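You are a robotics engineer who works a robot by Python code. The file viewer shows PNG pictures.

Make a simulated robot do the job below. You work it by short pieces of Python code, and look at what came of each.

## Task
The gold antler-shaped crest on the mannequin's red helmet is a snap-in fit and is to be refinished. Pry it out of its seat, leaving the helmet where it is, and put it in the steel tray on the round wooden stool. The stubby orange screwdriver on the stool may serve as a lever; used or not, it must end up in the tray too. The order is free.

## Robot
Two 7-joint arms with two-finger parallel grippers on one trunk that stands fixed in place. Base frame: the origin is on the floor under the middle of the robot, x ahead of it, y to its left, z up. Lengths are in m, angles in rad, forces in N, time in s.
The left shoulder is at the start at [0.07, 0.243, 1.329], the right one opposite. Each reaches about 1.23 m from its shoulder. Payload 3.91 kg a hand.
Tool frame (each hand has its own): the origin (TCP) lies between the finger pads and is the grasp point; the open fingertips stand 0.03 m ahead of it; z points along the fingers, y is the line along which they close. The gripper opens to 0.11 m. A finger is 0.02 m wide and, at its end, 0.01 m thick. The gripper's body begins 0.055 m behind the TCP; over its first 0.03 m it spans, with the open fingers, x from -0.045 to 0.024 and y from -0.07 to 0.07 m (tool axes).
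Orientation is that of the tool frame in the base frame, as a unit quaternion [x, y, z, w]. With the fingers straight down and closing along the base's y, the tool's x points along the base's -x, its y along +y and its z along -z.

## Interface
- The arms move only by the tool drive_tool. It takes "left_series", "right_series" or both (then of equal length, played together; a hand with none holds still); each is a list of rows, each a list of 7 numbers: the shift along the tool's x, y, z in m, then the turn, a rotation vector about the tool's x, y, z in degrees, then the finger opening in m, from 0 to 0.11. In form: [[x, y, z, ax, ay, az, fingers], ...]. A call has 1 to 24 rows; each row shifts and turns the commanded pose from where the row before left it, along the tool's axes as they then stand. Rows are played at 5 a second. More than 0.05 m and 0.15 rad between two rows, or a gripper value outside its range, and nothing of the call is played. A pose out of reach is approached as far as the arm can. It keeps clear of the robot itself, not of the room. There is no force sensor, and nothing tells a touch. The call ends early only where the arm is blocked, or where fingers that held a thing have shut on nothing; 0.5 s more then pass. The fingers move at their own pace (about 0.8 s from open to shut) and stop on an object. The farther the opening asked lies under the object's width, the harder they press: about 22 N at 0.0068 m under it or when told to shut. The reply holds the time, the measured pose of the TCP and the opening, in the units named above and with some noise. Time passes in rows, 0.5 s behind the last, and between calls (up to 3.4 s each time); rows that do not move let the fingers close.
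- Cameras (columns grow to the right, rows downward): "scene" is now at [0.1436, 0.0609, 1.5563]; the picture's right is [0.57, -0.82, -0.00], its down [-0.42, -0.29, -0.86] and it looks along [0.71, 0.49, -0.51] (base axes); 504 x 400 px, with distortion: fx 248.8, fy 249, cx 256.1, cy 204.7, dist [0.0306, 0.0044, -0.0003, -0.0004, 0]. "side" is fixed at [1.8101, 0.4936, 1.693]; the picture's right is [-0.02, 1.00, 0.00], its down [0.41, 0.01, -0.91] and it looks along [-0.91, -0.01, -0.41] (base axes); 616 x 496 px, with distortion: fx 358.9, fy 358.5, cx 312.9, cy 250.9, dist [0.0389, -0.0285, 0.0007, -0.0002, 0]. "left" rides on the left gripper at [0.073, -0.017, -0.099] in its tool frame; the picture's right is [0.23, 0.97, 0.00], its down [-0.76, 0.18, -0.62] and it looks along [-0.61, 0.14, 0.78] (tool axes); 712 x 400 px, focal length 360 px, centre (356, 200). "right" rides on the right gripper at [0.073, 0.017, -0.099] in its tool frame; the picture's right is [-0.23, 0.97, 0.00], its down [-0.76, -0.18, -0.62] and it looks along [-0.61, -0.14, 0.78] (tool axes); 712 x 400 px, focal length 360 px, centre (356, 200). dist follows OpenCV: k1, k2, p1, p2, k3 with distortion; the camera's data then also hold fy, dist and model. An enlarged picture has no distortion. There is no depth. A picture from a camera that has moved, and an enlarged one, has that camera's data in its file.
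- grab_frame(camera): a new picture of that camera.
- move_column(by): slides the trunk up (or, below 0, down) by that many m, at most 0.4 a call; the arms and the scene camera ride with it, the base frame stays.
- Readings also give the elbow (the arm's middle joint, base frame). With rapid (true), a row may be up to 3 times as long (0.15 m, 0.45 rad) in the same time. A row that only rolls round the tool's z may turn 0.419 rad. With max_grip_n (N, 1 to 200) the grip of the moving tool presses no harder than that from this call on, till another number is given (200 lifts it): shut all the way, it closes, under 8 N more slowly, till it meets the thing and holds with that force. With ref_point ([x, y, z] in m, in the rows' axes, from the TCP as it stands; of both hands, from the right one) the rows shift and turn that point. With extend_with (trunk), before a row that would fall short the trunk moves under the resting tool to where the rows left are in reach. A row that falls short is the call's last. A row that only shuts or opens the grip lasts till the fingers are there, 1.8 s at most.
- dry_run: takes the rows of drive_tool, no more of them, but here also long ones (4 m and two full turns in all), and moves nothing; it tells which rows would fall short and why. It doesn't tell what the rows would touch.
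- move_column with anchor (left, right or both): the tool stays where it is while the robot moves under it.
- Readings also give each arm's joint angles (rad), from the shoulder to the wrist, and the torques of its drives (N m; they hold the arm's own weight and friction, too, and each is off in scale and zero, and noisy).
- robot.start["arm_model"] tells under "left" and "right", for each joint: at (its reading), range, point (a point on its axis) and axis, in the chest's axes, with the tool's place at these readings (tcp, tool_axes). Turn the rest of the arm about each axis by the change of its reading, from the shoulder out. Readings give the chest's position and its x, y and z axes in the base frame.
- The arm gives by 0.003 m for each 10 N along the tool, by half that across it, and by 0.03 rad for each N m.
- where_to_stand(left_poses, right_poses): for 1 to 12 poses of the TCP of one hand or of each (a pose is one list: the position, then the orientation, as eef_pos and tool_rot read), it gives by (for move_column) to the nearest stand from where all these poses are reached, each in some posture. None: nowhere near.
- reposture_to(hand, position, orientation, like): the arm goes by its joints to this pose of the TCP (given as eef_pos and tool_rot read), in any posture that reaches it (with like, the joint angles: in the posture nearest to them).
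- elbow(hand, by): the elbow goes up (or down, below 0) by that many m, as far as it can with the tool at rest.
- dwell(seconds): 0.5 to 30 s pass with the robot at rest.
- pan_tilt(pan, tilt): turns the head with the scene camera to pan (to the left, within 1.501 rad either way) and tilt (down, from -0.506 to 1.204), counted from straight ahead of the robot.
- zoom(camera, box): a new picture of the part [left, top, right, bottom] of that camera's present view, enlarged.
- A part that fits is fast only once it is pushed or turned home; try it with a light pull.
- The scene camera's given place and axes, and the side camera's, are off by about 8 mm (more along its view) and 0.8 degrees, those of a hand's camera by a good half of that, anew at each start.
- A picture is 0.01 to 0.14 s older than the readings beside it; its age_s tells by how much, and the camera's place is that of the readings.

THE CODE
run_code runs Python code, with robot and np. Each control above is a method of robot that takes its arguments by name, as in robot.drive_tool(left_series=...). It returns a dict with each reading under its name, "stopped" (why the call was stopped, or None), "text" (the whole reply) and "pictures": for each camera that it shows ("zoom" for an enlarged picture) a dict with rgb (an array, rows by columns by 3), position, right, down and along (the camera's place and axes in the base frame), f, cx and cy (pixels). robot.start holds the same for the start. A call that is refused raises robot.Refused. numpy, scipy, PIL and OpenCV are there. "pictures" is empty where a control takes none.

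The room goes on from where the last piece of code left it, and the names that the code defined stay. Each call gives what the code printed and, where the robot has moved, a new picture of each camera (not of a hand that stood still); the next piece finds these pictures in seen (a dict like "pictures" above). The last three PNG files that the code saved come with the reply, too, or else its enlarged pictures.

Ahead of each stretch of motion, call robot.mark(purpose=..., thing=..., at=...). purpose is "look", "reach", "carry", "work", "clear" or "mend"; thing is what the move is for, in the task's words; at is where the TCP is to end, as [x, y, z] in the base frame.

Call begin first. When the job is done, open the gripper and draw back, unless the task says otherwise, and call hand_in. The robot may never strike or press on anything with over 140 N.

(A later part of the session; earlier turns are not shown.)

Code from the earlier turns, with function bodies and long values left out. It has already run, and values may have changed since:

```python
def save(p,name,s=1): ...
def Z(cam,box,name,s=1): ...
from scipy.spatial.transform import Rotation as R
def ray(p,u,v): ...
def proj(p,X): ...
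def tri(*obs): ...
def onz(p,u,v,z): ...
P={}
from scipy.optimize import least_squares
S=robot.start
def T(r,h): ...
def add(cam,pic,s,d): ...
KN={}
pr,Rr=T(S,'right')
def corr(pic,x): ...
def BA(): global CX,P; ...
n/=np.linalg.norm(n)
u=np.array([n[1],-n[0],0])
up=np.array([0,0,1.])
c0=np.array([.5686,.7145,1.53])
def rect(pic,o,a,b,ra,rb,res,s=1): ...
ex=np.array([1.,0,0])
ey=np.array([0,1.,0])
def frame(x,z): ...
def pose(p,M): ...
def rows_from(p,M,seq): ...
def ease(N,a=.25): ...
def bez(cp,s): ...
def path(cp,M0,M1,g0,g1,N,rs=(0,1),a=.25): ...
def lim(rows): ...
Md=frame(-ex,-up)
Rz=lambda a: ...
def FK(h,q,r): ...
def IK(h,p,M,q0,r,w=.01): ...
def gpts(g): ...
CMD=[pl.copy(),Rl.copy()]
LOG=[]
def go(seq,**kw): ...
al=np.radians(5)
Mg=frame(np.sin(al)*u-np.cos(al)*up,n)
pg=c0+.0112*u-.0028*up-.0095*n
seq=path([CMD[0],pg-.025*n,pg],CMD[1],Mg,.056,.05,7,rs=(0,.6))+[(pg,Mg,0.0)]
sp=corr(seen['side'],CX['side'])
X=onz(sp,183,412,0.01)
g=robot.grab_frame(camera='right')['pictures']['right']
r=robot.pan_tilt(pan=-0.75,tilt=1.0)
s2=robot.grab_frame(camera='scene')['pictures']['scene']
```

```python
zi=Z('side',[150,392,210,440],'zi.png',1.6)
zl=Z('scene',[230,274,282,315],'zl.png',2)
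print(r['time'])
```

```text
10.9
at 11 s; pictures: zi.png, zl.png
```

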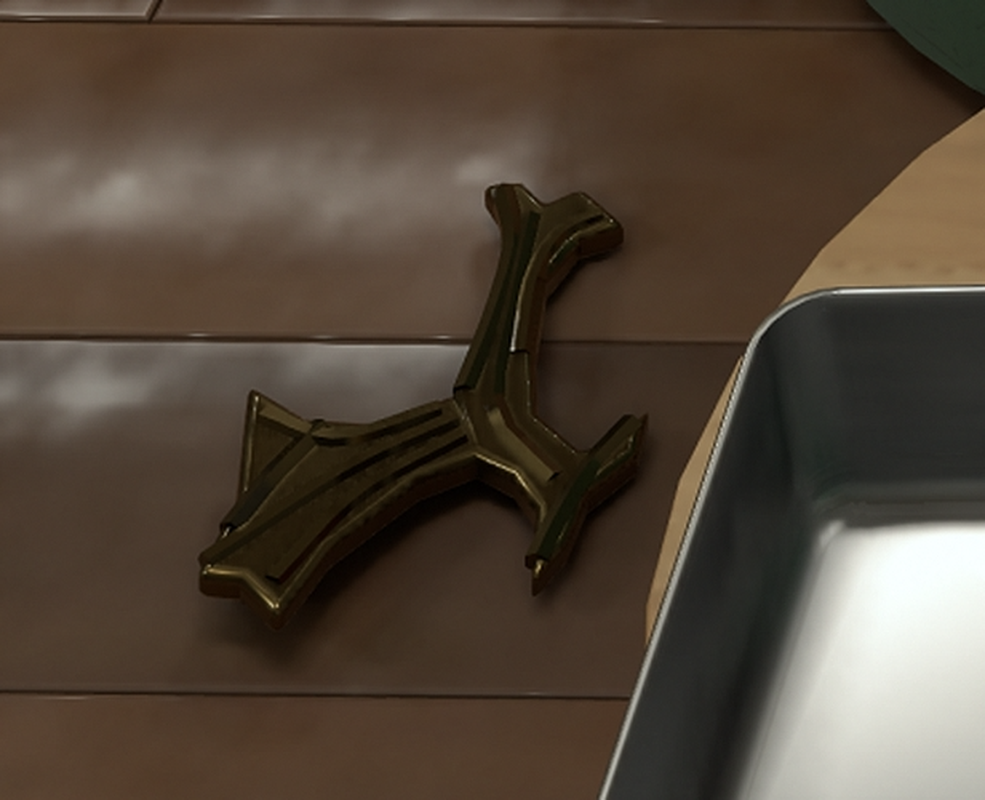

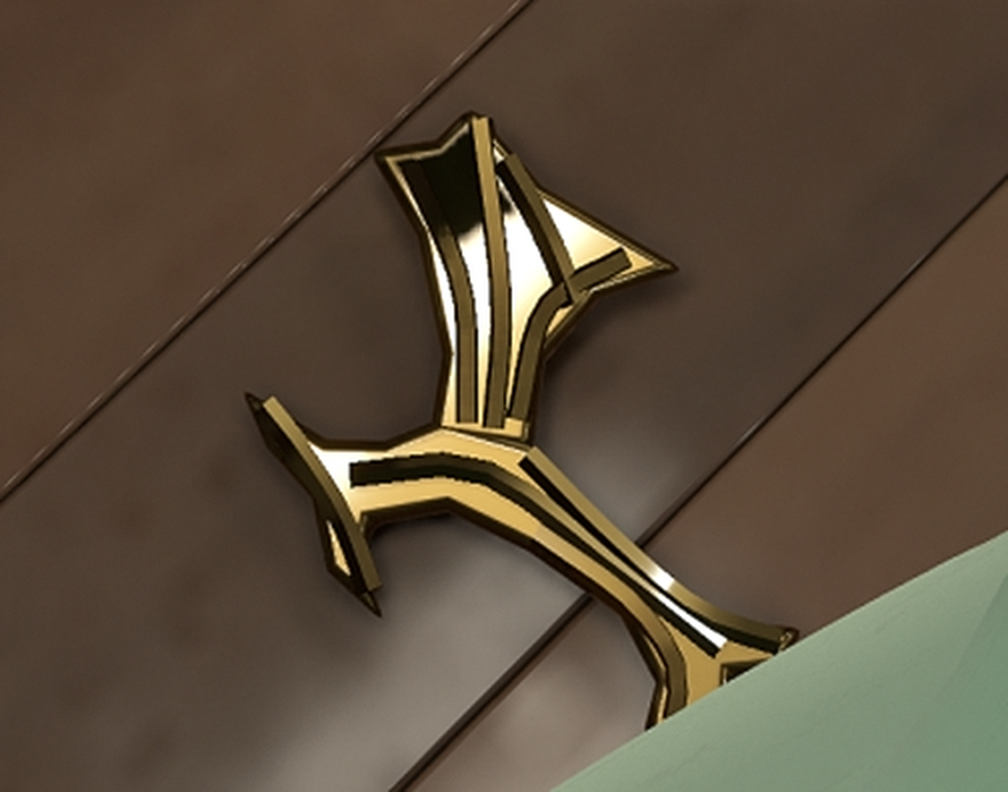

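```python
MOD={k:np.array([(P[k]-c0)@u,(P[k]-c0)@n,(P[k]-c0)[2]]) for k in 'A B C D E F H V r1 r2 r3 neckR'.split()}
def fitpose(obs,x0,floor=True):
    def f(x):
        M=R.from_rotvec(x[3:]).as_matrix();r=[]
        for pic,s,d,sg in obs:
            for k,uv in d.items():
                W=x[:3]+M@MOD[k];dist=(W-pic['position'])@pic['along']
                r+=list((proj(pic,W)-((np.array(uv)+.5)/s-.5))/pic['f']*dist/sg)
        if floor:
            for m in([-.065,.008,.067],[.02,.008,.063],[.026,.027,-.057]): r.append((x[:3]+M@m)[2]/.0005)
        return r
    s=least_squares(f,x0);return s.x[:3],R.from_rotvec(s.x[3:]).as_matrix(),np.abs(s.fun).max()
o1=(corr(zi,CX['side']),1.6,dict(A=(536,582),B=(276,612),C=(646,417),D=(203,572),E=(620,228),F=(489,188),H=(254,395),V=(532,416),neckR=(476,458),r2=(464,388),r3=(512,350)),.002)
o2=(corr(zl,CX['scene']),2,dict(A=(247,395),B=(376,155),C=(380,614),D=(470,114),F=(797,631),H=(677,267),V=(450,502),neckR=(441,427),r2=(531,451),r1=(351,475)),.002)
x0=np.r_[.33,-.27,.02,R.from_matrix(np.array([ex,-up,ey]).T).as_rotvec()]
for o in([o1],[o2],[o1,o2]):
    cc,Mc,e=fitpose(o,x0);print(cc,Mc.T.round(3).tolist(),e,'neck',cc+Mc@[.011,0,-.004])
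OUT=np.array([(-.0975,.0265),(-.095,.039),(-.085,.059),(-.065,.0685),(.02,.064),(.039,.057),(.069,.031),(.08,.0195),(.0675,-.058),(.043,-.0795),(.038,-.080),(-.0315,-.0575)])
HULL=np.array([[a,t,b] for a,b in OUT for t in(-.001,.008)]+[[a,t,b] for a in(.017,.035) for t in(.027,) for b in(-.054,-.068)])
def clear(Mt,H=HULL):
    W=H@Mt.T
    def c(o):
        d=np.abs(W[:,:2]+o)-[.0675-.014,.098-.014]
        return -(np.linalg.norm(np.maximum(d,0),axis=1)+np.minimum(d.max(1),0)-.014).max()
    from scipy.optimize import minimize
    s=minimize(lambda o:-c(o),-(W[:,:2].max(0)+W[:,:2].min(0))/2,method='Nelder-Mead',options=dict(xatol=1e-4,fatol=1e-5))
    return -s.fun,s.x,np.ptp(W,axis=0)
Mflat=np.array([ex,-up,ey]).T
Mrest=R.from_euler('x',-8.5,degrees=True).as_matrix()@Mflat
for yaw in range(0,180,5):
    c_,o,e=clear(Rz(yaw)@Mrest)
    if c_>-.012:print(yaw,round(c_,4),o,e)
```

```text
[ 0.3648 -0.2842  0.0179] [[0.896, 0.443, -0.005], [0.064, -0.142, -0.988], [-0.439, 0.885, -0.156]] 1.3015455105400595 neck [ 0.3764 -0.2829  0.0185]
[ 0.3644 -0.2797  0.0179] [[0.892, 0.452, -0.007], [0.064, -0.143, -0.988], [-0.447, 0.881, -0.156]] 1.399591649769155 neck [ 0.376  -0.2783  0.0185]
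[ 0.365  -0.282   0.0179] [[0.892, 0.451, -0.006], [0.065, -0.142, -0.988], [-0.446, 0.881, -0.157]] 2.299400347235703 neck [ 0.3766 -0.2805  0.0185]
85 -0.0108 [-0.005   0.0068] [0.1566 0.1763 0.0315]
90 -0.0066 [-0.0062  0.0088] [0.1482 0.1775 0.0315]
95 -0.0033 [-0.0059  0.0107] [0.1416 0.1775 0.0315]
100 -0.0017 [-0.0033  0.012 ] [0.1384 0.1772 0.0315]
105 0.0004 [-0.0006  0.0107] [0.1342 0.1821 0.0315]
110 0.0016 [0.0006 0.0095] [0.1318 0.186  0.0315]
115 0.0007 [0.0009 0.0083] [0.1336 0.1884 0.0315]
120 0.0003 [0.0012 0.0076] [0.1345 0.1906 0.0315]
125 0.0004 [0.0015 0.0072] [0.1343 0.1921 0.0315]
130 0.001 [0.0018 0.0067] [0.1331 0.1921 0.0315]
135 0.0006 [0.0036 0.0062] [0.1339 0.1906 0.0315]
140 -0.0001 [0.0062 0.0053] [0.1352 0.1882 0.0315]
145 -0.0036 [0.0056 0.0033] [0.1422 0.1867 0.0315]
150 -0.008 [0.0035 0.0013] [0.1509 0.1838 0.0315]
155 -0.0118 [ 0.0015 -0.0008] [0.1585 0.1795 0.0315]
at 11 s; pictures: none, as the robot has not moved
```

```python
o,d=ray(sp,80,217);LH=o+d*(.2-o[0])/d[0];print('lamp head',LH)
prn,Rrn=T(r,'right');prn=(prn+pr)/2
Mf=Rz(-58.2)@Md
neck=cc+Mc@[.0115,0,-.006]
mid=np.array([.82,-.24,.93]);Mm=Rz(-25)@Md
seqR1=path([prn,[.80,-.10,1.45],[.86,-.2,1.15],mid],Rrn,Mm,.11,.10,24,a=.18)
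DZ=-.22
preF=np.r_[neck[:2],.13]
seqR2=path([mid+DZ*up,[.76,-.28,.42],[.5,-.285,.2],preF],Mm,Mf,.10,.085,24,a=.2)
print(lim(rows_from(prn,Rrn,seqR1)),lim(rows_from(mid+DZ*up,Mm,seqR2)))
def segd(a,b,c):
    t=np.clip((c-a)@(b-a)/((b-a)@(b-a)),0,1);return np.linalg.norm(a+t*(b-a)-c)
def sim(seq,q,rr,k=3):
    for i,(p_,M_,g) in enumerate(seq):
        q,e=IK('right',p_,M_,q,rr);J=FK('right',q,rr)[2]
        if i%k==k-1: print(p_.round(2),q.round(2),round(e,3),'elb',J[3].round(2),'head',round(min(segd(J[1],J[3],LH),segd(J[3],J[5],LH)),2),'pole',round(np.linalg.norm(J[3][:2]-[.15,-.735]),2))
    return q
q=sim(seqR1,np.array(r['right_joint angles']),r)
r2=dict(r);r2['chest position']=np.array(r['chest position'])+DZ*up
q=sim(seqR2,q,r2)
seqL1=path([CMD[0],CMD[0]-.13*n],CMD[1],CMD[1],0.0,.11,10)
seqL1+=[seqL1[-1]]*14
print(robot.dry_run(left_series=rows_from(CMD[0],CMD[1],seqL1),right_series=rows_from(prn,Rrn,seqR1))['text'])
print(robot.where_to_stand(right_poses=[pose(np.r_[neck[:2],.033],Mf)])['text'])
Mtr=R.from_euler('y',-12,degrees=True).as_matrix()@Rz(27)@Md;print(Mtr[:,2])
print(robot.where_to_stand(right_poses=[pose([.965,.2,.66],Mtr)])['text'])
print(robot.where_to_stand(right_poses=[pose([.807,.183,.648],Rz(37)@Md)])['text'])
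```

```text
lamp head [ 0.2    -0.6222  1.132 ]
(np.float64(0.04451568951120203), np.float64(0.020793101686761208)) (np.float64(0.04244582430271048), np.float64(0.02821021201616887))
[ 0.67 -0.03  1.65] [ 2.21  0.44 -1.49  1.48 -0.99  1.96 -1.93] 0.0 elb [ 0.47 -0.44  1.64] head 0.43 pole 0.44
[ 0.73 -0.07  1.54] [ 2.1   0.52 -1.55  1.56 -1.1   1.85 -1.94] 0.0 elb [ 0.49 -0.48  1.58] head 0.41 pole 0.42
[ 0.77 -0.11  1.42] [ 1.99  0.6  -1.63  1.62 -1.21  1.73 -1.94] 0.0 elb [ 0.5  -0.51  1.52] head 0.39 pole 0.41
[ 0.81 -0.14  1.3 ] [ 1.88  0.65 -1.7   1.65 -1.32  1.62 -1.93] 0.0 elb [ 0.5  -0.54  1.46] head 0.36 pole 0.4
[ 0.82 -0.18  1.19] [ 1.77  0.69 -1.76  1.65 -1.42  1.5  -1.92] 0.0 elb [ 0.5  -0.56  1.41] head 0.34 pole 0.39
[ 0.83 -0.21  1.08] [ 1.66  0.72 -1.82  1.64 -1.51  1.38 -1.89] 0.0 elb [ 0.5  -0.57  1.36] head 0.31 pole 0.39
[ 0.83 -0.23  0.98] [ 1.56  0.73 -1.87  1.61 -1.59  1.27 -1.85] 0.0 elb [ 0.5  -0.58  1.32] head 0.29 pole 0.38
[ 0.82 -0.24  0.93] [ 1.51  0.73 -1.89  1.6  -1.63  1.22 -1.82] 0.0 elb [ 0.49 -0.58  1.29] head 0.28 pole 0.38
[ 0.81 -0.25  0.65] [ 1.45  0.73 -1.91  1.59 -1.67  1.16 -1.78] 0.0 elb [ 0.49 -0.58  1.05] head 0.22 pole 0.37
[ 0.76 -0.26  0.54] [ 1.33  0.73 -1.96  1.57 -1.78  1.03 -1.65] 0.0 elb [ 0.48 -0.58  0.99] head 0.23 pole 0.36
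[ 0.7  -0.27  0.43] [ 1.19  0.73 -2.    1.55 -1.91  0.91 -1.49] 0.0 elb [ 0.46 -0.58  0.94] head 0.24 pole 0.35
[ 0.62 -0.28  0.34] [ 1.06  0.72 -2.03  1.53 -2.06  0.81 -1.31] 0.0 elb [ 0.43 -0.57  0.88] head 0.26 pole 0.33
[ 0.54 -0.28  0.26] [ 0.91  0.71 -2.03  1.49 -2.22  0.74 -1.13] 0.0 elb [ 0.4  -0.57  0.83] head 0.27 pole 0.3
[ 0.47 -0.28  0.19] [ 0.77  0.69 -2.01  1.44 -2.37  0.69 -0.95] 0.0 elb [ 0.36 -0.56  0.79] head 0.29 pole 0.28
[ 0.4  -0.28  0.15] [ 0.65  0.68 -1.97  1.4  -2.5   0.66 -0.79] 0.0 elb [ 0.33 -0.56  0.75] head 0.3 pole 0.25
[ 0.38 -0.28  0.13] [ 0.6   0.67 -1.95  1.38 -2.56  0.65 -0.73] 0.0 elb [ 0.31 -0.55  0.74] head 0.31 pole 0.24
every row is in reach
by: -0.4
[ 0.2079  0.     -0.9781]
by: -0.4
by: -0.4
at 11 s; pictures: scene, side
```

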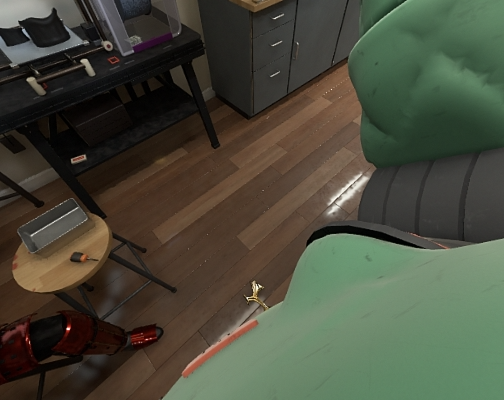

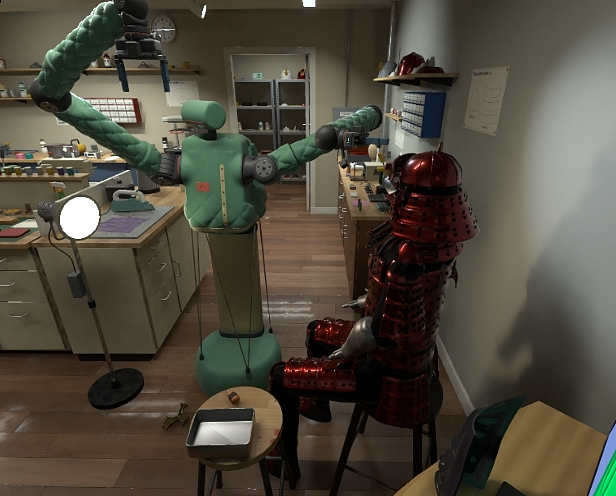

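```python
LH=o+d*(.26-o[0])/d[0];print('lamp head worst',LH)
mid=np.array([.93,-.12,.95]);Mm=Rz(-25)@Md
seqR1=path([prn,[.82,-.04,1.48],[.95,-.08,1.2],mid],Rrn,Mm,.11,.10,24,a=.16)
DZ=-.21
seqR2=path([mid+DZ*up,[.84,-.22,.42],[.55,-.285,.18],preF],Mm,Mf,.10,.085,24,a=.16)
print(lim(rows_from(prn,Rrn,seqR1)),lim(rows_from(mid+DZ*up,Mm,seqR2)))
q=sim(seqR1,np.array(r['right_joint angles']),r)
r2['chest position']=np.array(r['chest position'])+DZ*up
q=sim(seqR2,q,r2)
s2c=corr(s2,CX['scene']);print('stool feet',onz(s2c,174,291,0),onz(s2c,145,251,0),'toe',onz(s2c,163,331,0.02))
sh=lambda L:[(np.array(p)-DZ*up,M,g) for p,M,g in L]
test=seqR1[5::6]+sh(seqR2[5::6]+[(np.r_[neck[:2],.03],Mf,.08),(preF,Mf,.08),([.7,-.22,.5],Mm,.08),([.88,-.1,.75],Md,.08),([.965,.19,.75],Mtr,.08),([.965,.2,.65],Mtr,.08),([.95,.19,.75],Mtr,.08),([.807,.183,.64],Rz(37)@Md,.08),([.97,.14,.66],Rz(37)@Md,.08)])
print(robot.dry_run(right_series=rows_from(prn,Rrn,test))['text'])
```

```text
lamp head worst [ 0.26   -0.5806  1.1528]
(np.float64(0.04114836509820056), np.float64(0.02044391640699069)) (np.float64(0.047787912162305615), np.float64(0.027273969033914238))
[ 0.68 -0.02  1.65] [ 2.21  0.41 -1.49  1.44 -0.99  1.96 -1.94] 0.0 elb [ 0.48 -0.42  1.64] head 0.4 pole 0.45
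[ 0.75 -0.03  1.55] [ 2.11  0.44 -1.56  1.46 -1.1   1.85 -1.95] 0.0 elb [ 0.5  -0.44  1.59] head 0.38 pole 0.46
[ 0.81 -0.05  1.45] [ 2.    0.45 -1.63  1.46 -1.2   1.75 -1.96] 0.0 elb [ 0.53 -0.45  1.54] head 0.37 pole 0.48
[ 0.86 -0.06  1.34] [ 1.89  0.46 -1.69  1.43 -1.29  1.64 -1.96] 0.0 elb [ 0.55 -0.45  1.48] head 0.35 pole 0.49
[ 0.9  -0.08  1.23] [ 1.78  0.46 -1.75  1.38 -1.37  1.53 -1.96] 0.0 elb [ 0.56 -0.45  1.43] head 0.33 pole 0.5
[ 0.92 -0.09  1.12] [ 1.68  0.45 -1.79  1.32 -1.43  1.42 -1.94] 0.0 elb [ 0.57 -0.44  1.37] head 0.32 pole 0.51
[ 0.93 -0.11  1.01] [ 1.57  0.44 -1.84  1.27 -1.49  1.32 -1.92] 0.0 elb [ 0.57 -0.44  1.32] head 0.3 pole 0.52
[ 0.93 -0.12  0.95] [ 1.51  0.44 -1.86  1.24 -1.52  1.26 -1.9 ] 0.0 elb [ 0.57 -0.44  1.29] head 0.29 pole 0.52
[ 0.91 -0.14  0.67] [ 1.45  0.47 -1.89  1.27 -1.57  1.18 -1.84] 0.0 elb [ 0.56 -0.45  1.05] head 0.25 pole 0.5
[ 0.85 -0.18  0.54] [ 1.33  0.52 -1.95  1.31 -1.67  1.04 -1.72] 0.0 elb [ 0.54 -0.48  0.99] head 0.24 pole 0.46
[ 0.77 -0.21  0.43] [ 1.21  0.56 -2.    1.35 -1.78  0.91 -1.57] 0.0 elb [ 0.51 -0.5   0.94] head 0.24 pole 0.43
[ 0.68 -0.24  0.33] [ 1.08  0.59 -2.05  1.36 -1.93  0.79 -1.39] 0.0 elb [ 0.48 -0.52  0.89] head 0.25 pole 0.39
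[ 0.59 -0.26  0.25] [ 0.95  0.61 -2.07  1.36 -2.09  0.7  -1.2 ] 0.0 elb [ 0.44 -0.52  0.84] head 0.26 pole 0.35
[ 0.5  -0.27  0.19] [ 0.81  0.63 -2.05  1.35 -2.28  0.64 -1.  ] 0.0 elb [ 0.39 -0.53  0.79] head 0.28 pole 0.31
[ 0.42 -0.28  0.14] [ 0.68  0.64 -2.01  1.35 -2.46  0.62 -0.8 ] 0.0 elb [ 0.34 -0.54  0.76] head 0.29 pole 0.27
[ 0.38 -0.28  0.13] [ 0.61  0.65 -1.98  1.35 -2.55  0.63 -0.71] 0.0 elb [ 0.32 -0.54  0.74] head 0.3 pole 0.25
stool feet [0.722  0.0491 0.    ] [1.0608 0.0441 0.    ] toe [0.5796 0.2029 0.02  ]
right hand would fall short: row 17 (row 17: joint 7 at its end (1 is at the shoulder); short by 0.011 m and 0.0 rad; another posture of the arm reaches the last pose; with extend_with the robot looks for a place from which the rows are in reach)
at 11 s; pictures: scene, side
```

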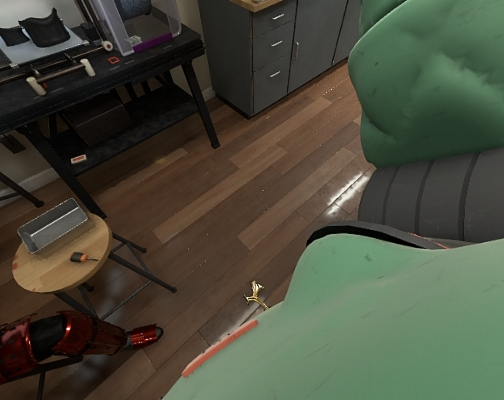

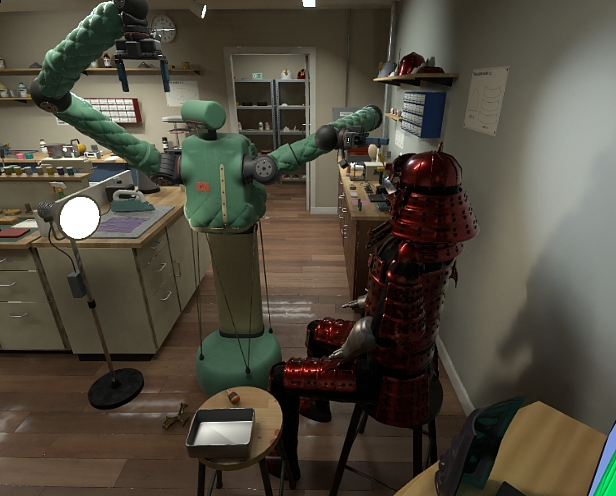

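```python
robot.mark(purpose='mend',thing='gold antler-shaped crest fallen on the floor',at=[float(neck[0]),float(neck[1]),0.034])
r=robot.drive_tool(left_series=rows_from(CMD[0],CMD[1],seqL1),right_series=rows_from(prn,Rrn,seqR1))
CMD[:]=[seqL1[-1][0],seqL1[-1][1]];CR=[seqR1[-1][0],seqR1[-1][1]]
print(r['text'])
```

```text
time: 17.0
left_eef_pos: [0.5158, 0.5811, 1.5294]
left_tool_rot: [-0.402, 0.584, 0.348, 0.614]
left_gripper_width: 0.1101
left_joint angles: [0.291, 2.075, 0.009, 2.421, 0.606, -1.847, 1.822]
left_joint torques: [9.46, 25.35, 14.18, -6.08, -1.41, 0.09, 0.15]
left_elbow: [0.0307, 0.7188, 1.5892]
right_eef_pos: [0.9295, -0.1183, 0.9515]
right_tool_rot: [0.218, 0.976, -0.001, 0.0]
right_gripper_width: 0.1008
right_joint angles: [1.625, 0.419, -2.035, 1.286, -1.391, 1.157, -1.885]
right_joint torques: [59.06, 0.74, 18.26, -7.21, -0.28, -0.51, -0.24]
right_elbow: [0.5765, -0.4336, 1.3404]
left joints allow a turn about the tool's z of: [5.236, -1.396]
right joints allow a turn about the tool's z of: [5.061, -1.047]
trunk travel left (down, up): [-0.774, 0.166]
chest position: [0.0112, 0.0043, 1.3287]
chest axes: [[1.0, 0.0, -0.008], [0.0, 1.0, -0.0025], [0.008, 0.0025, 1.0]]
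head pan, tilt: [-0.75, 0.998]
at 17 s; pictures: scene, right, left, side
```

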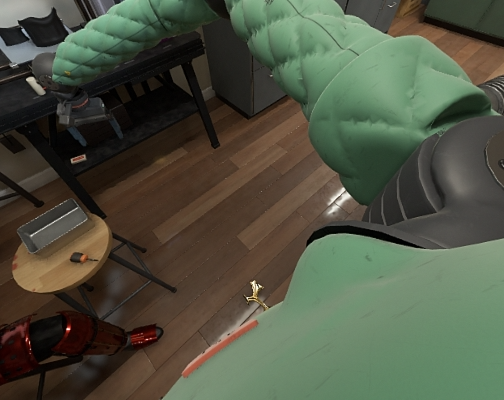

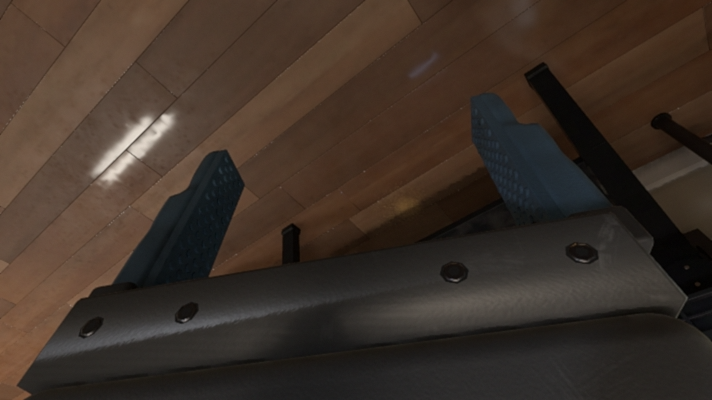

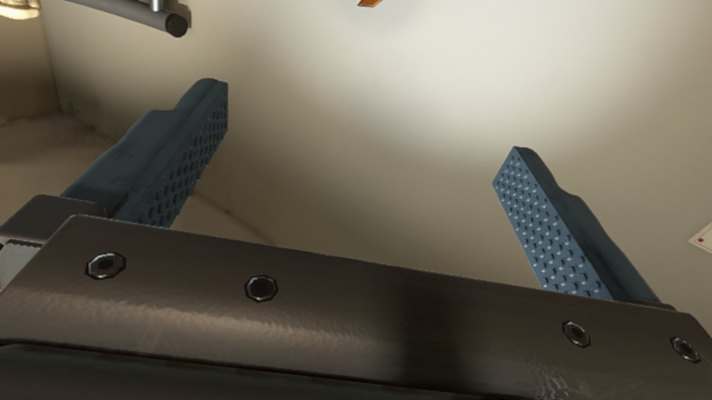

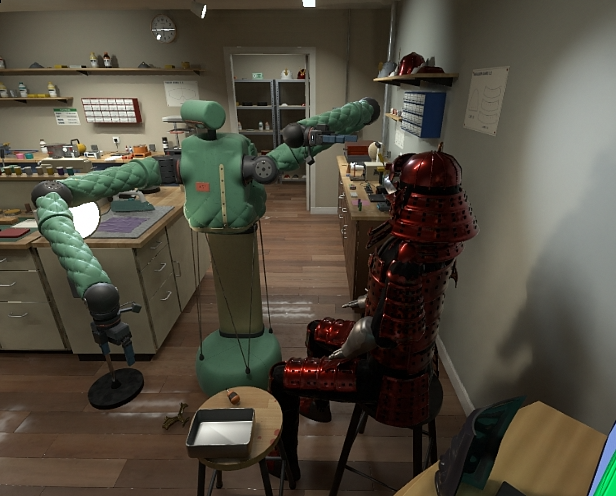

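```python
r=robot.move_column(by=DZ);print(r['text'])
p_,M_=T(r,'right');CR=[p_,M_]
seqR2=path([p_,[.84,-.22,.42],[.55,-.285,.18],preF],M_,Mf,.10,.085,24,a=.16)
q=sim(seqR2,np.array(r['right_joint angles']),r)
print(lim(rows_from(*CR,seqR2)),robot.dry_run(right_series=rows_from(*CR,seqR2[1::2]+[(np.r_[neck[:2],.03],Mf,.08)]))['text'])
```

```text
time: 20.3
left_eef_pos: [0.5156, 0.583, 1.3201]
left_tool_rot: [-0.401, 0.584, 0.348, 0.614]
left_gripper_width: 0.1101
left_joint angles: [0.288, 2.075, 0.012, 2.417, 0.604, -1.847, 1.822]
left_joint torques: [9.65, 25.83, 13.28, -7.37, -1.37, 0.06, 0.22]
left_elbow: [0.0317, 0.7166, 1.3821]
right_eef_pos: [0.9288, -0.1184, 0.7428]
right_tool_rot: [0.218, 0.976, -0.001, 0.0]
right_gripper_width: 0.1008
right_joint angles: [1.625, 0.417, -2.033, 1.279, -1.389, 1.159, -1.888]
right_joint torques: [60.91, 0.46, 18.26, -6.95, -0.33, -0.87, -0.27]
right_elbow: [0.5771, -0.4335, 1.1306]
trunk travel left (down, up): [-0.564, 0.376]
chest position: [0.0086, 0.0029, 1.1179]
chest axes: [[1.0, 0.0, -0.0076], [0.0, 1.0, -0.0024], [0.0076, 0.0024, 1.0]]
head pan, tilt: [-0.75, 0.998]
[ 0.9  -0.14  0.67] [ 1.55  0.43 -2.07  1.27 -1.43  1.08 -1.84] 0.0 elb [ 0.57 -0.44  1.09] head 0.25 pole 0.52
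[ 0.85 -0.18  0.54] [ 1.43  0.47 -2.14  1.32 -1.53  0.93 -1.71] 0.0 elb [ 0.56 -0.46  1.03] head 0.24 pole 0.49
[ 0.77 -0.21  0.43] [ 1.32  0.5  -2.21  1.35 -1.66  0.79 -1.54] 0.0 elb [ 0.54 -0.48  0.98] head 0.25 pole 0.46
[ 0.68 -0.24  0.33] [ 1.2   0.53 -2.26  1.36 -1.82  0.67 -1.34] 0.0 elb [ 0.51 -0.49  0.92] head 0.25 pole 0.43
[ 0.59 -0.26  0.25] [ 1.06  0.55 -2.27  1.36 -2.03  0.6  -1.1 ] 0.0 elb [ 0.47 -0.5   0.86] head 0.26 pole 0.4
[ 0.5  -0.27  0.19] [ 0.91  0.57 -2.24  1.35 -2.25  0.57 -0.88] 0.0 elb [ 0.43 -0.51  0.81] head 0.28 pole 0.36
[ 0.42 -0.28  0.14] [ 0.77  0.6  -2.18  1.35 -2.45  0.57 -0.68] 0.0 elb [ 0.38 -0.52  0.77] head 0.29 pole 0.31
[ 0.38 -0.28  0.13] [ 0.7   0.62 -2.14  1.36 -2.55  0.58 -0.59] 0.0 elb [ 0.35 -0.53  0.75] head 0.29 pole 0.29
(np.float64(0.04803021021957157), np.float64(0.027124695044122522)) every row is in reach
at 20 s; pictures: scene, right, left, side
```

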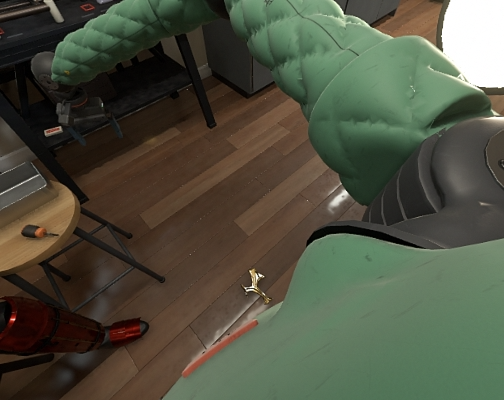

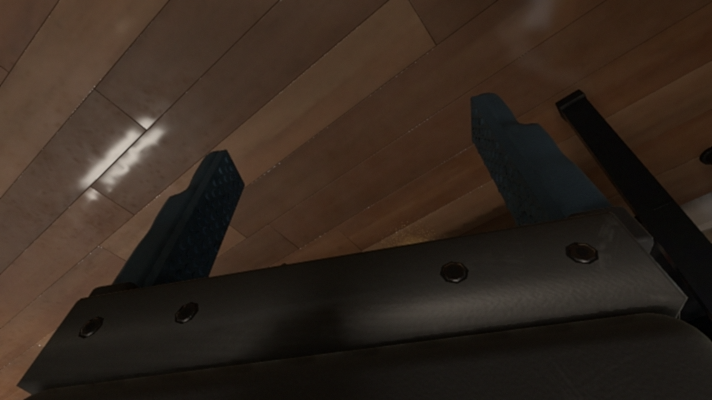

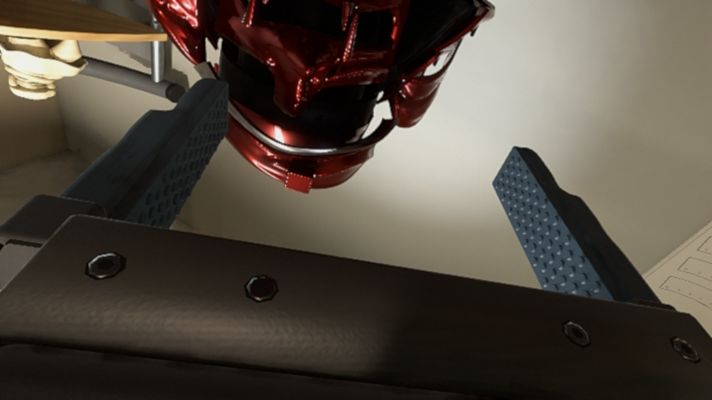

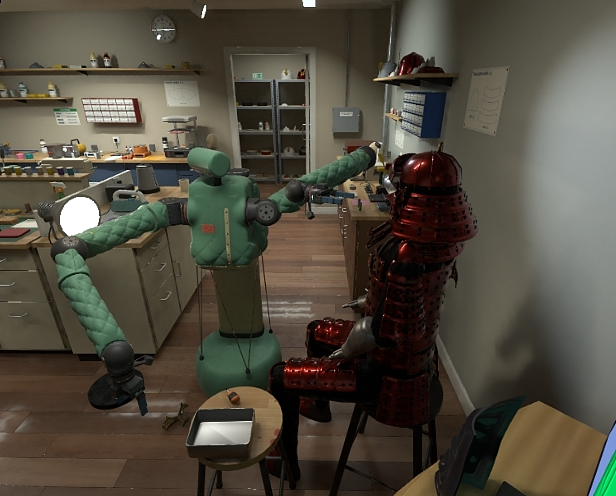

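```python
LH,e=tri((sp,80,217),(corr(seen['scene'],CX['scene']),492,33));print(LH,e)
def gr(seq,**kw):
    rows=rows_from(CR[0],CR[1],seq)
    r=robot.drive_tool(right_series=rows,**kw);CR[:]=[np.array(seq[-1][0]),seq[-1][1]];LOG.append(r)
    p,M=T(r,'right')
    print('stopped',r['stopped'],'t',r['time'],'pos',p,'err',p-CR[0],'rot err deg',R.from_matrix(CR[1].T@M).as_rotvec(degrees=True),'w',r['right_gripper_width'])
    print(' q',r['right_joint angles'],'tau',r['right_joint torques'],'elbow',r['right_elbow'],'chest',r['chest position'])
    return r
preF=np.r_[neck[:2],.085]
seqR2=path([p_,[.80,-.22,.44],[.45,-.285,.22],preF],M_,Mf,.10,.085,24,a=.14)
print(lim(rows_from(*CR,seqR2)))
if LH[0]<.27:
    r=gr(seqR2)
    h2=robot.grab_frame(camera='right')['pictures']['right'];save(h2,'h2.png',2)
    zm=Z('side',[145,380,215,436],'zm.png',1.6)
```

```text
[ 0.1881 -0.6264  1.1134] [0.0148, 0.0148]
(np.float64(0.047947901505204366), np.float64(0.02668679827162727))
stopped None t 26.0 pos [ 0.3828 -0.2808  0.0834] err [ 0.0049  0.0013 -0.0016] rot err deg [ 0.1558  0.0444 -0.202 ] w 0.0861
 q [0.609, 0.565, -2.058, 1.203, -2.51, 0.529, -0.695] tau [27.46, 12.93, 7.07, 2.46, -0.27, -0.44, -0.13] elbow [0.3271, -0.5038, 0.7233] chest [0.0058, 0.0024, 1.1191]
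at 26 s; pictures: scene, right, side, h2.png, zm.png
```

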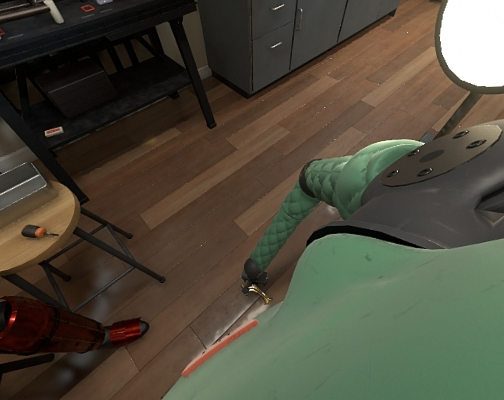

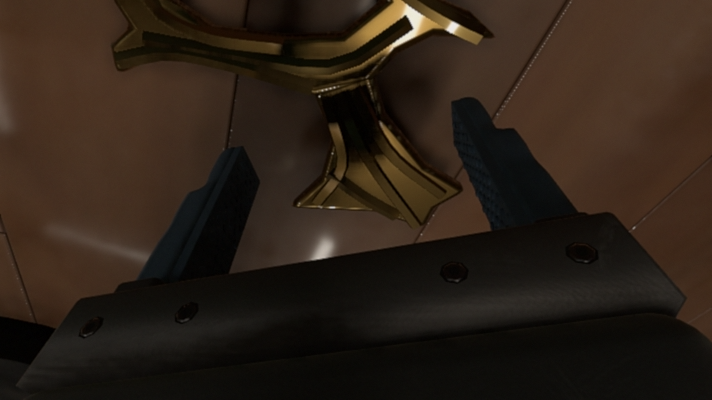

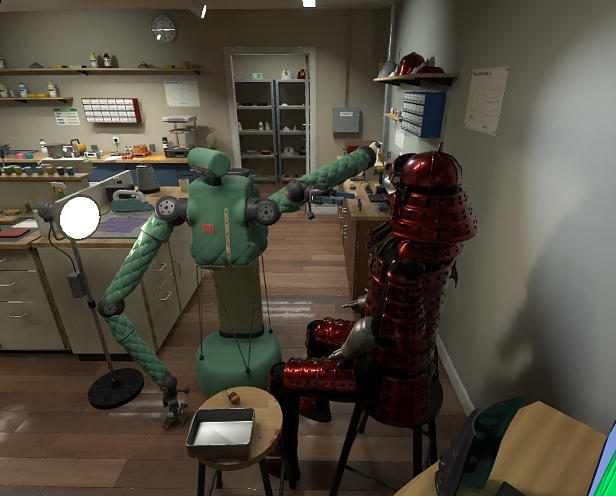

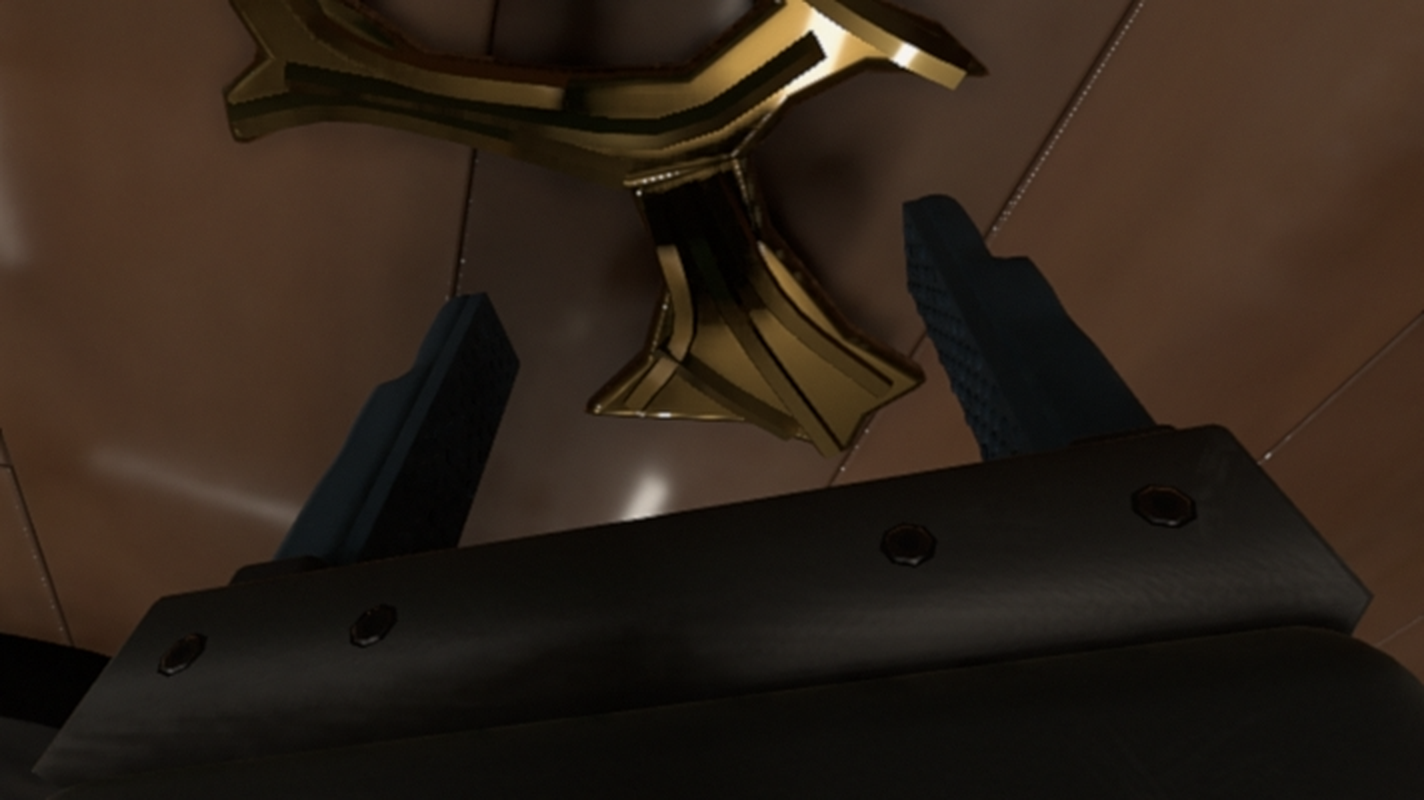

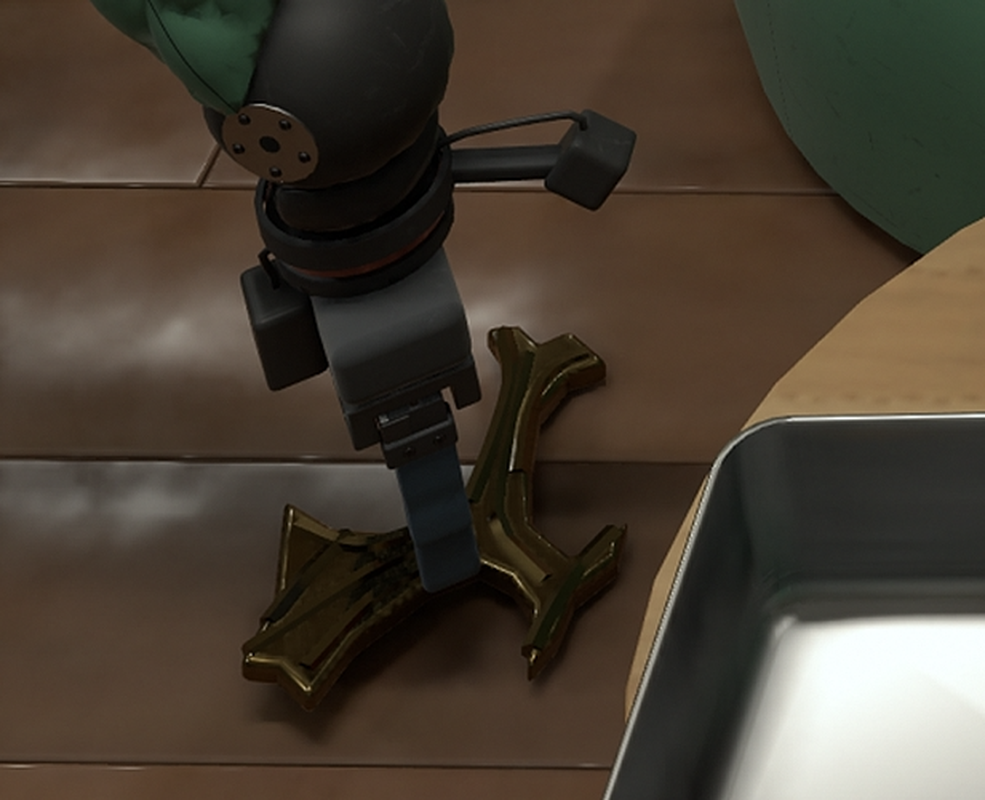

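```python
def tool_from_cam(pic):
    # tool pose implied by the (nominal) camera data of this picture
    Mc_=np.array([pic['right'],pic['down'],pic['along']]).T
    M=Mc_@RC.T;M=R.from_matrix(M).as_matrix();return pic['position']-M@TC,M
g0=S['pictures']['right'];RC=Rr.T@np.array([g0['right'],g0['down'],g0['along']]).T;TC=np.array([.073,.017,-.099]);print(Rr.T@(g0['position']-pr))
p2,M2=tool_from_cam(h2);print(p2,T(r,'right')[0])
w=.086/2
for k,v in dict(g1=(.01,-w),g2=(-.01,-w),g3=(.01,w),g4=(-.01,w)).items(): KN[k]=p2+M2@[*v,.03];print(k,proj(h2,KN[k])*2,proj(corr(h2,CX['right']),KN[k])*2)
d3=dict(A=(986,73),B=(924,375),D=(842,452),F=(235,139),H=(588,410),V=(692,80),neckR=(740,155),r1=(818,45))
for pic in (h2,corr(h2,CX['right'])):
  for fl in(True,False):
    c3,M3,e=fitpose([(pic,2,d3,.001)],np.r_[cc,R.from_matrix(Mc).as_rotvec()],fl);print(c3,M3.T.round(3).tolist(),round(e,1),'neck',c3+M3@[.0115,0,-.006])
print(neck)
for v in[(.01,w+.01,.03),(-.01,w+.01,.03)]:print(proj(corr(zm,CX['side']),p2+M2@v)*1.6)
```

```text
[ 0.0731  0.0185 -0.0975]
[ 0.3795 -0.2807  0.082 ] [ 0.3828 -0.2808  0.0834]
g1 [496.0359 293.0147] [494.7093 298.9955]
g2 [532.9399 369.7259] [530.3974 373.9565]
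g3 [921.8457 202.1513] [910.3466 212.741 ]
g4 [926.6881 292.6471] [915.3786 300.3104]
[ 0.3641 -0.2812  0.0172] [[0.894, 0.449, 0.001], [0.066, -0.13, -0.989], [-0.444, 0.884, -0.145]] 2.8 neck [ 0.377  -0.2813  0.0181]
[ 0.3652 -0.2829  0.0111] [[0.898, 0.44, -0.023], [0.049, -0.151, -0.987], [-0.438, 0.885, -0.158]] 1.8 neck [ 0.3782 -0.2832  0.0118]
[ 0.3647 -0.2785  0.0174] [[0.892, 0.452, -0.002], [0.065, -0.134, -0.989], [-0.447, 0.882, -0.149]] 2.1 neck [ 0.3777 -0.2786  0.0183]
[ 0.3656 -0.2797  0.0133] [[0.895, 0.446, -0.019], [0.053, -0.147, -0.988], [-0.443, 0.883, -0.156]] 1.8 neck [ 0.3785 -0.2799  0.014 ]
[ 0.3779 -0.2821  0.0188]
[489.0649 579.2438]
[435.0911 602.5258]
at 26 s; pictures: none, as the robot has not moved
```

```python
pf=np.array([.3778,-.2803,.043])
r=gr(path([CR[0],pf],CR[1],Mf,.085,.085,7))
h3=robot.grab_frame(camera='right')['pictures']['right'];save(h3,'h3.png',2)
zn=Z('side',[145,380,215,436],'zn.png',1.6)
```

```text
stopped None t 27.9 pos [ 0.3796 -0.2799  0.0406] err [ 0.0018  0.0004 -0.0024] rot err deg [ 0.1558  0.0444 -0.202 ] w 0.0861
 q [0.574, 0.485, -2.084, 1.044, -2.447, 0.45, -0.735] tau [27.4, 12.24, 5.61, 1.18, -0.24, -0.35, 0.01] elbow [0.3248, -0.4654, 0.6946] chest [0.0055, 0.0021, 1.1177]
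at 28 s; pictures: scene, right, side, h3.png, zn.png
```

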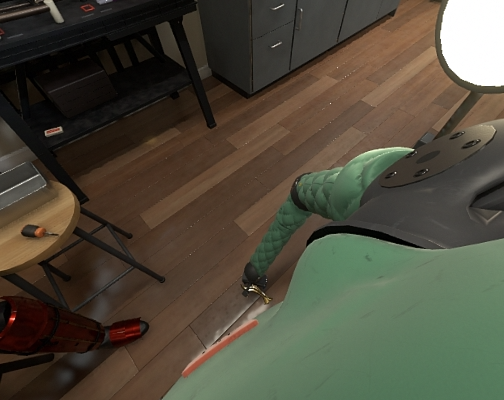

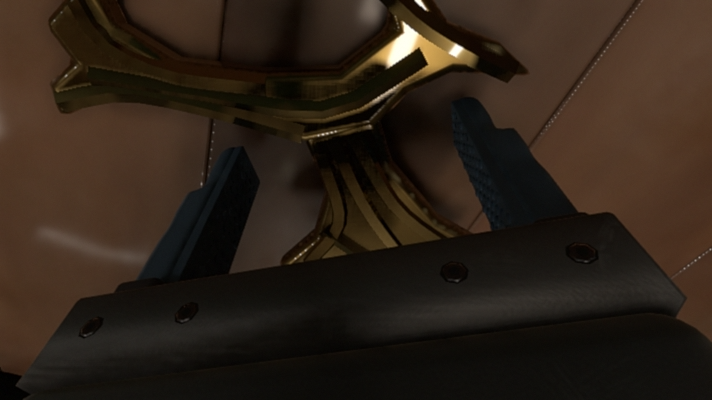

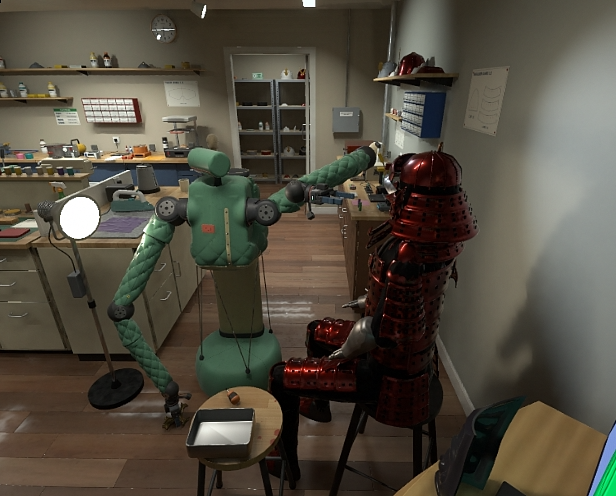

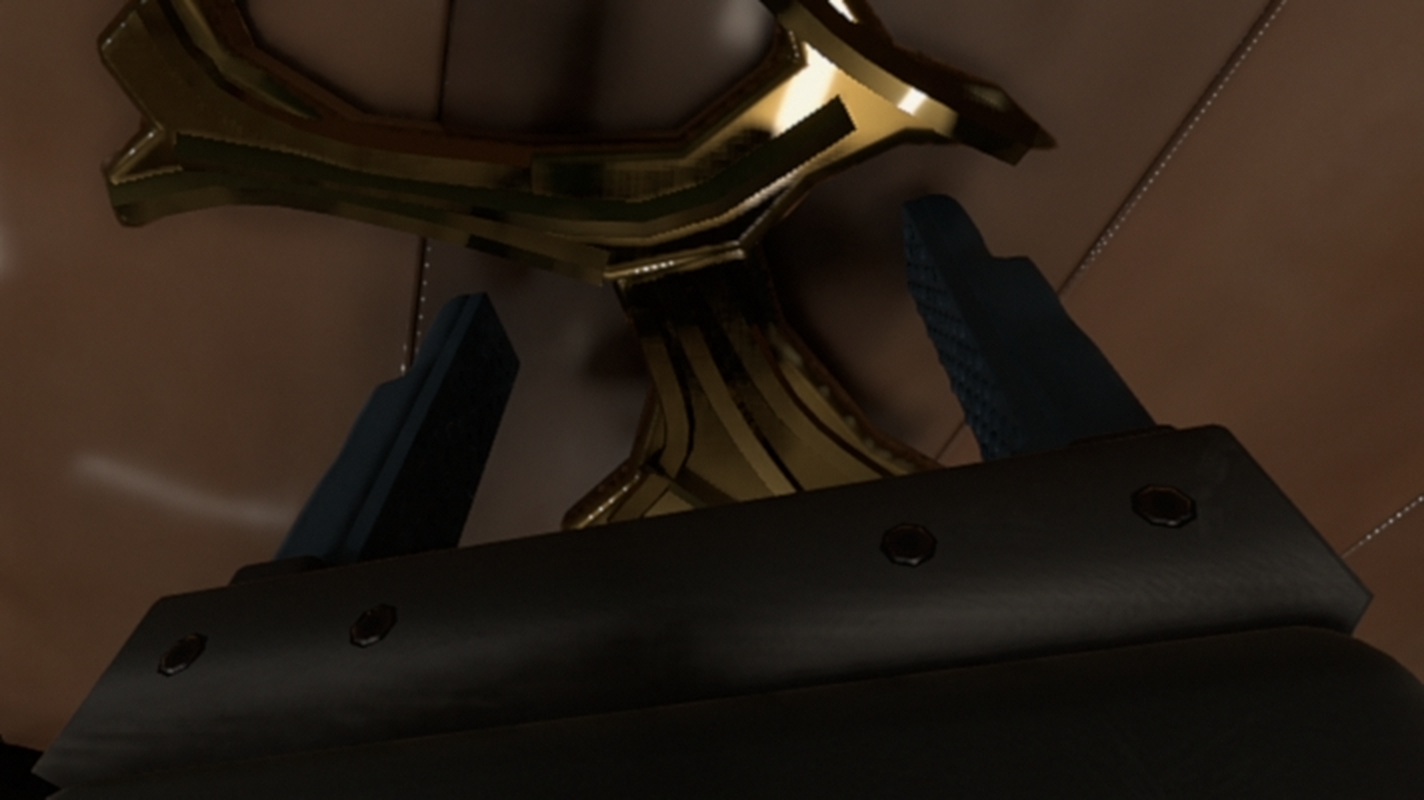

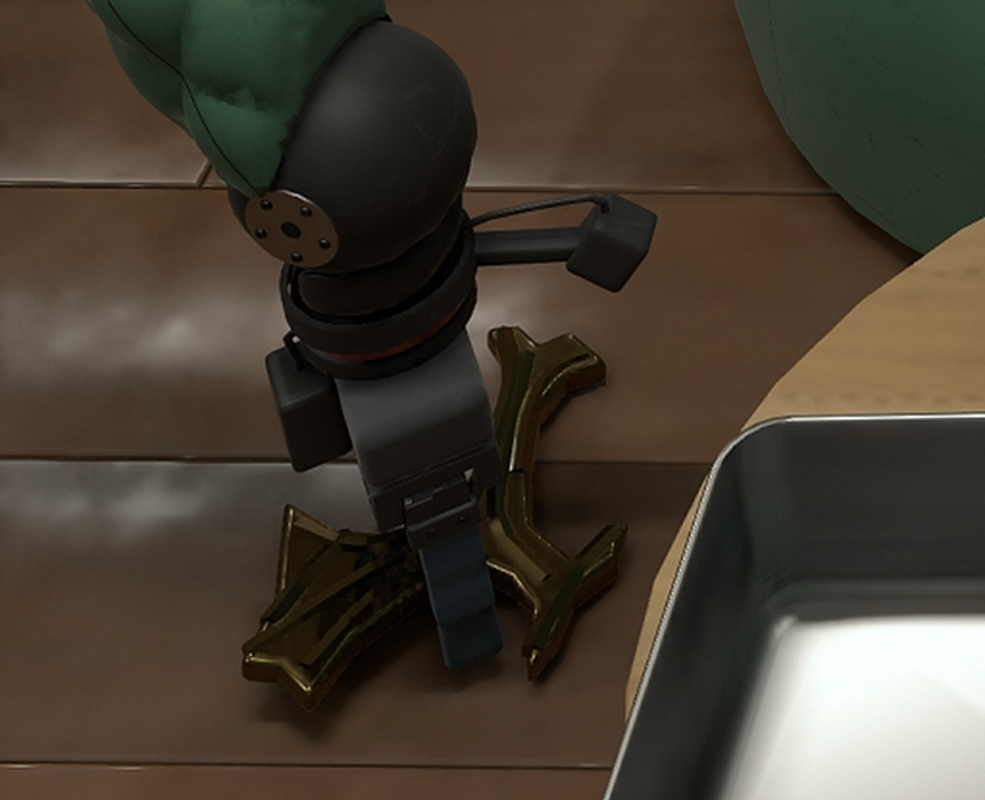

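```python
add('right',h2,2,dict(g1=(484,293),g2=(519,362),g3=(904,204),g4=(908,287)))
import io,contextlib
with contextlib.redirect_stdout(io.StringIO()): BA()
print(CX,{k:P[k] for k in('s1','tfm','tfp','tnm','tnp','tip','neck')})
for k in('g1','g2','g3','g4'):print(proj(corr(h2,CX['right']),KN[k])*2+.5)
d4=dict(A=(1055,147),F=(122,222),H=(563,523),V=(684,152),neckR=(745,248),r1=(846,112),r3=(532,178))
p3,Mt3=tool_from_cam(h3);print('tcp',p3)
for obs in([(corr(h3,CX['right']),2,d4,.001)],[(corr(h2,CX['right']),2,d3,.001)]):
    c3,M3,e=fitpose(obs,np.r_[cc,R.from_matrix(Mc).as_rotvec()],False);print(M3.T.round(3).tolist(),round(e,1),'neck',c3+M3@[.0115,0,-.006],'tcp in crest',M3.T@(p3-c3))
for v in[(.01,w+.01,.03),(-.01,w+.01,.03)]:print(proj(corr(zn,CX['side']),p3+Mt3@v)*1.6, 'seen (503,651) (449,671)')
```

```text
{'scene': array([-0.0002, -0.0018,  0.0126,  0.0018, -0.0047,  0.0116]), 'side': array([ 0.0005,  0.0008,  0.003 , -0.0046,  0.0018,  0.0042]), 'left': array([-0.0059,  0.0023,  0.0058, -0.0058, -0.0069, -0.0054]), 'right': array([ 0.0022,  0.0014, -0.0022,  0.0032,  0.0068, -0.0038])} {'s1': array([0.964 , 0.3019, 0.619 ]), 'tfm': array([1.0371, 0.0901, 0.6788]), 'tfp': array([1.0307, 0.2809, 0.6774]), 'tnm': array([0.9073, 0.0857, 0.6794]), 'tnp': array([0.9003, 0.2754, 0.6785]), 'tip': array([0.7571, 0.1393, 0.6268]), 'neck': array([0.7882, 0.1638, 0.6352])}
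[484.1428 289.393 ]
[520.8955 365.75  ]
[902.8009 201.8089]
[908.495 291.103]
tcp [ 0.38   -0.2788  0.0397]
[[0.894, 0.449, -0.01], [0.048, -0.118, -0.992], [-0.446, 0.886, -0.127]] 2.1 neck [ 0.382  -0.2813  0.015 ] tcp in crest [ 0.0106 -0.0249 -0.006 ]
[[0.895, 0.446, -0.019], [0.052, -0.147, -0.988], [-0.444, 0.883, -0.155]] 1.8 neck [ 0.381  -0.2814  0.0141] tcp in crest [ 0.0113 -0.0257 -0.0072]
[510.9778 657.2008] seen (503,651) (449,671)
[457.6209 680.7491] seen (503,651) (449,671)
at 28 s; pictures: none, as the robot has not moved
```

```python
pf2=pf+.0015*Mf[:,0]-.010*up
r=gr(path([CR[0],pf2],CR[1],Mf,.085,.075,3)+[(pf2,Mf,0.)]*3,max_grip_n=7.5)
h4=robot.grab_frame(camera='right')['pictures']['right'];save(h4,'h4.png',2)
zn=Z('side',[145,380,215,436],'zn.png',1.6)
```

```text
stopped None t 31.1 pos [ 0.3799 -0.2778  0.0297] err [ 0.0029  0.0012 -0.0033] rot err deg [ 0.2561 -0.0113 -0.1465] w 0.0563
 q [0.56, 0.464, -2.082, 1.004, -2.438, 0.436, -0.742] tau [25.98, 14.04, 5.85, -0.37, -0.35, -0.26, -0.22] elbow [0.3194, -0.4573, 0.6882] chest [0.0055, 0.0021, 1.1178]
at 31 s; pictures: scene, right, side, h4.png, zn.png
```

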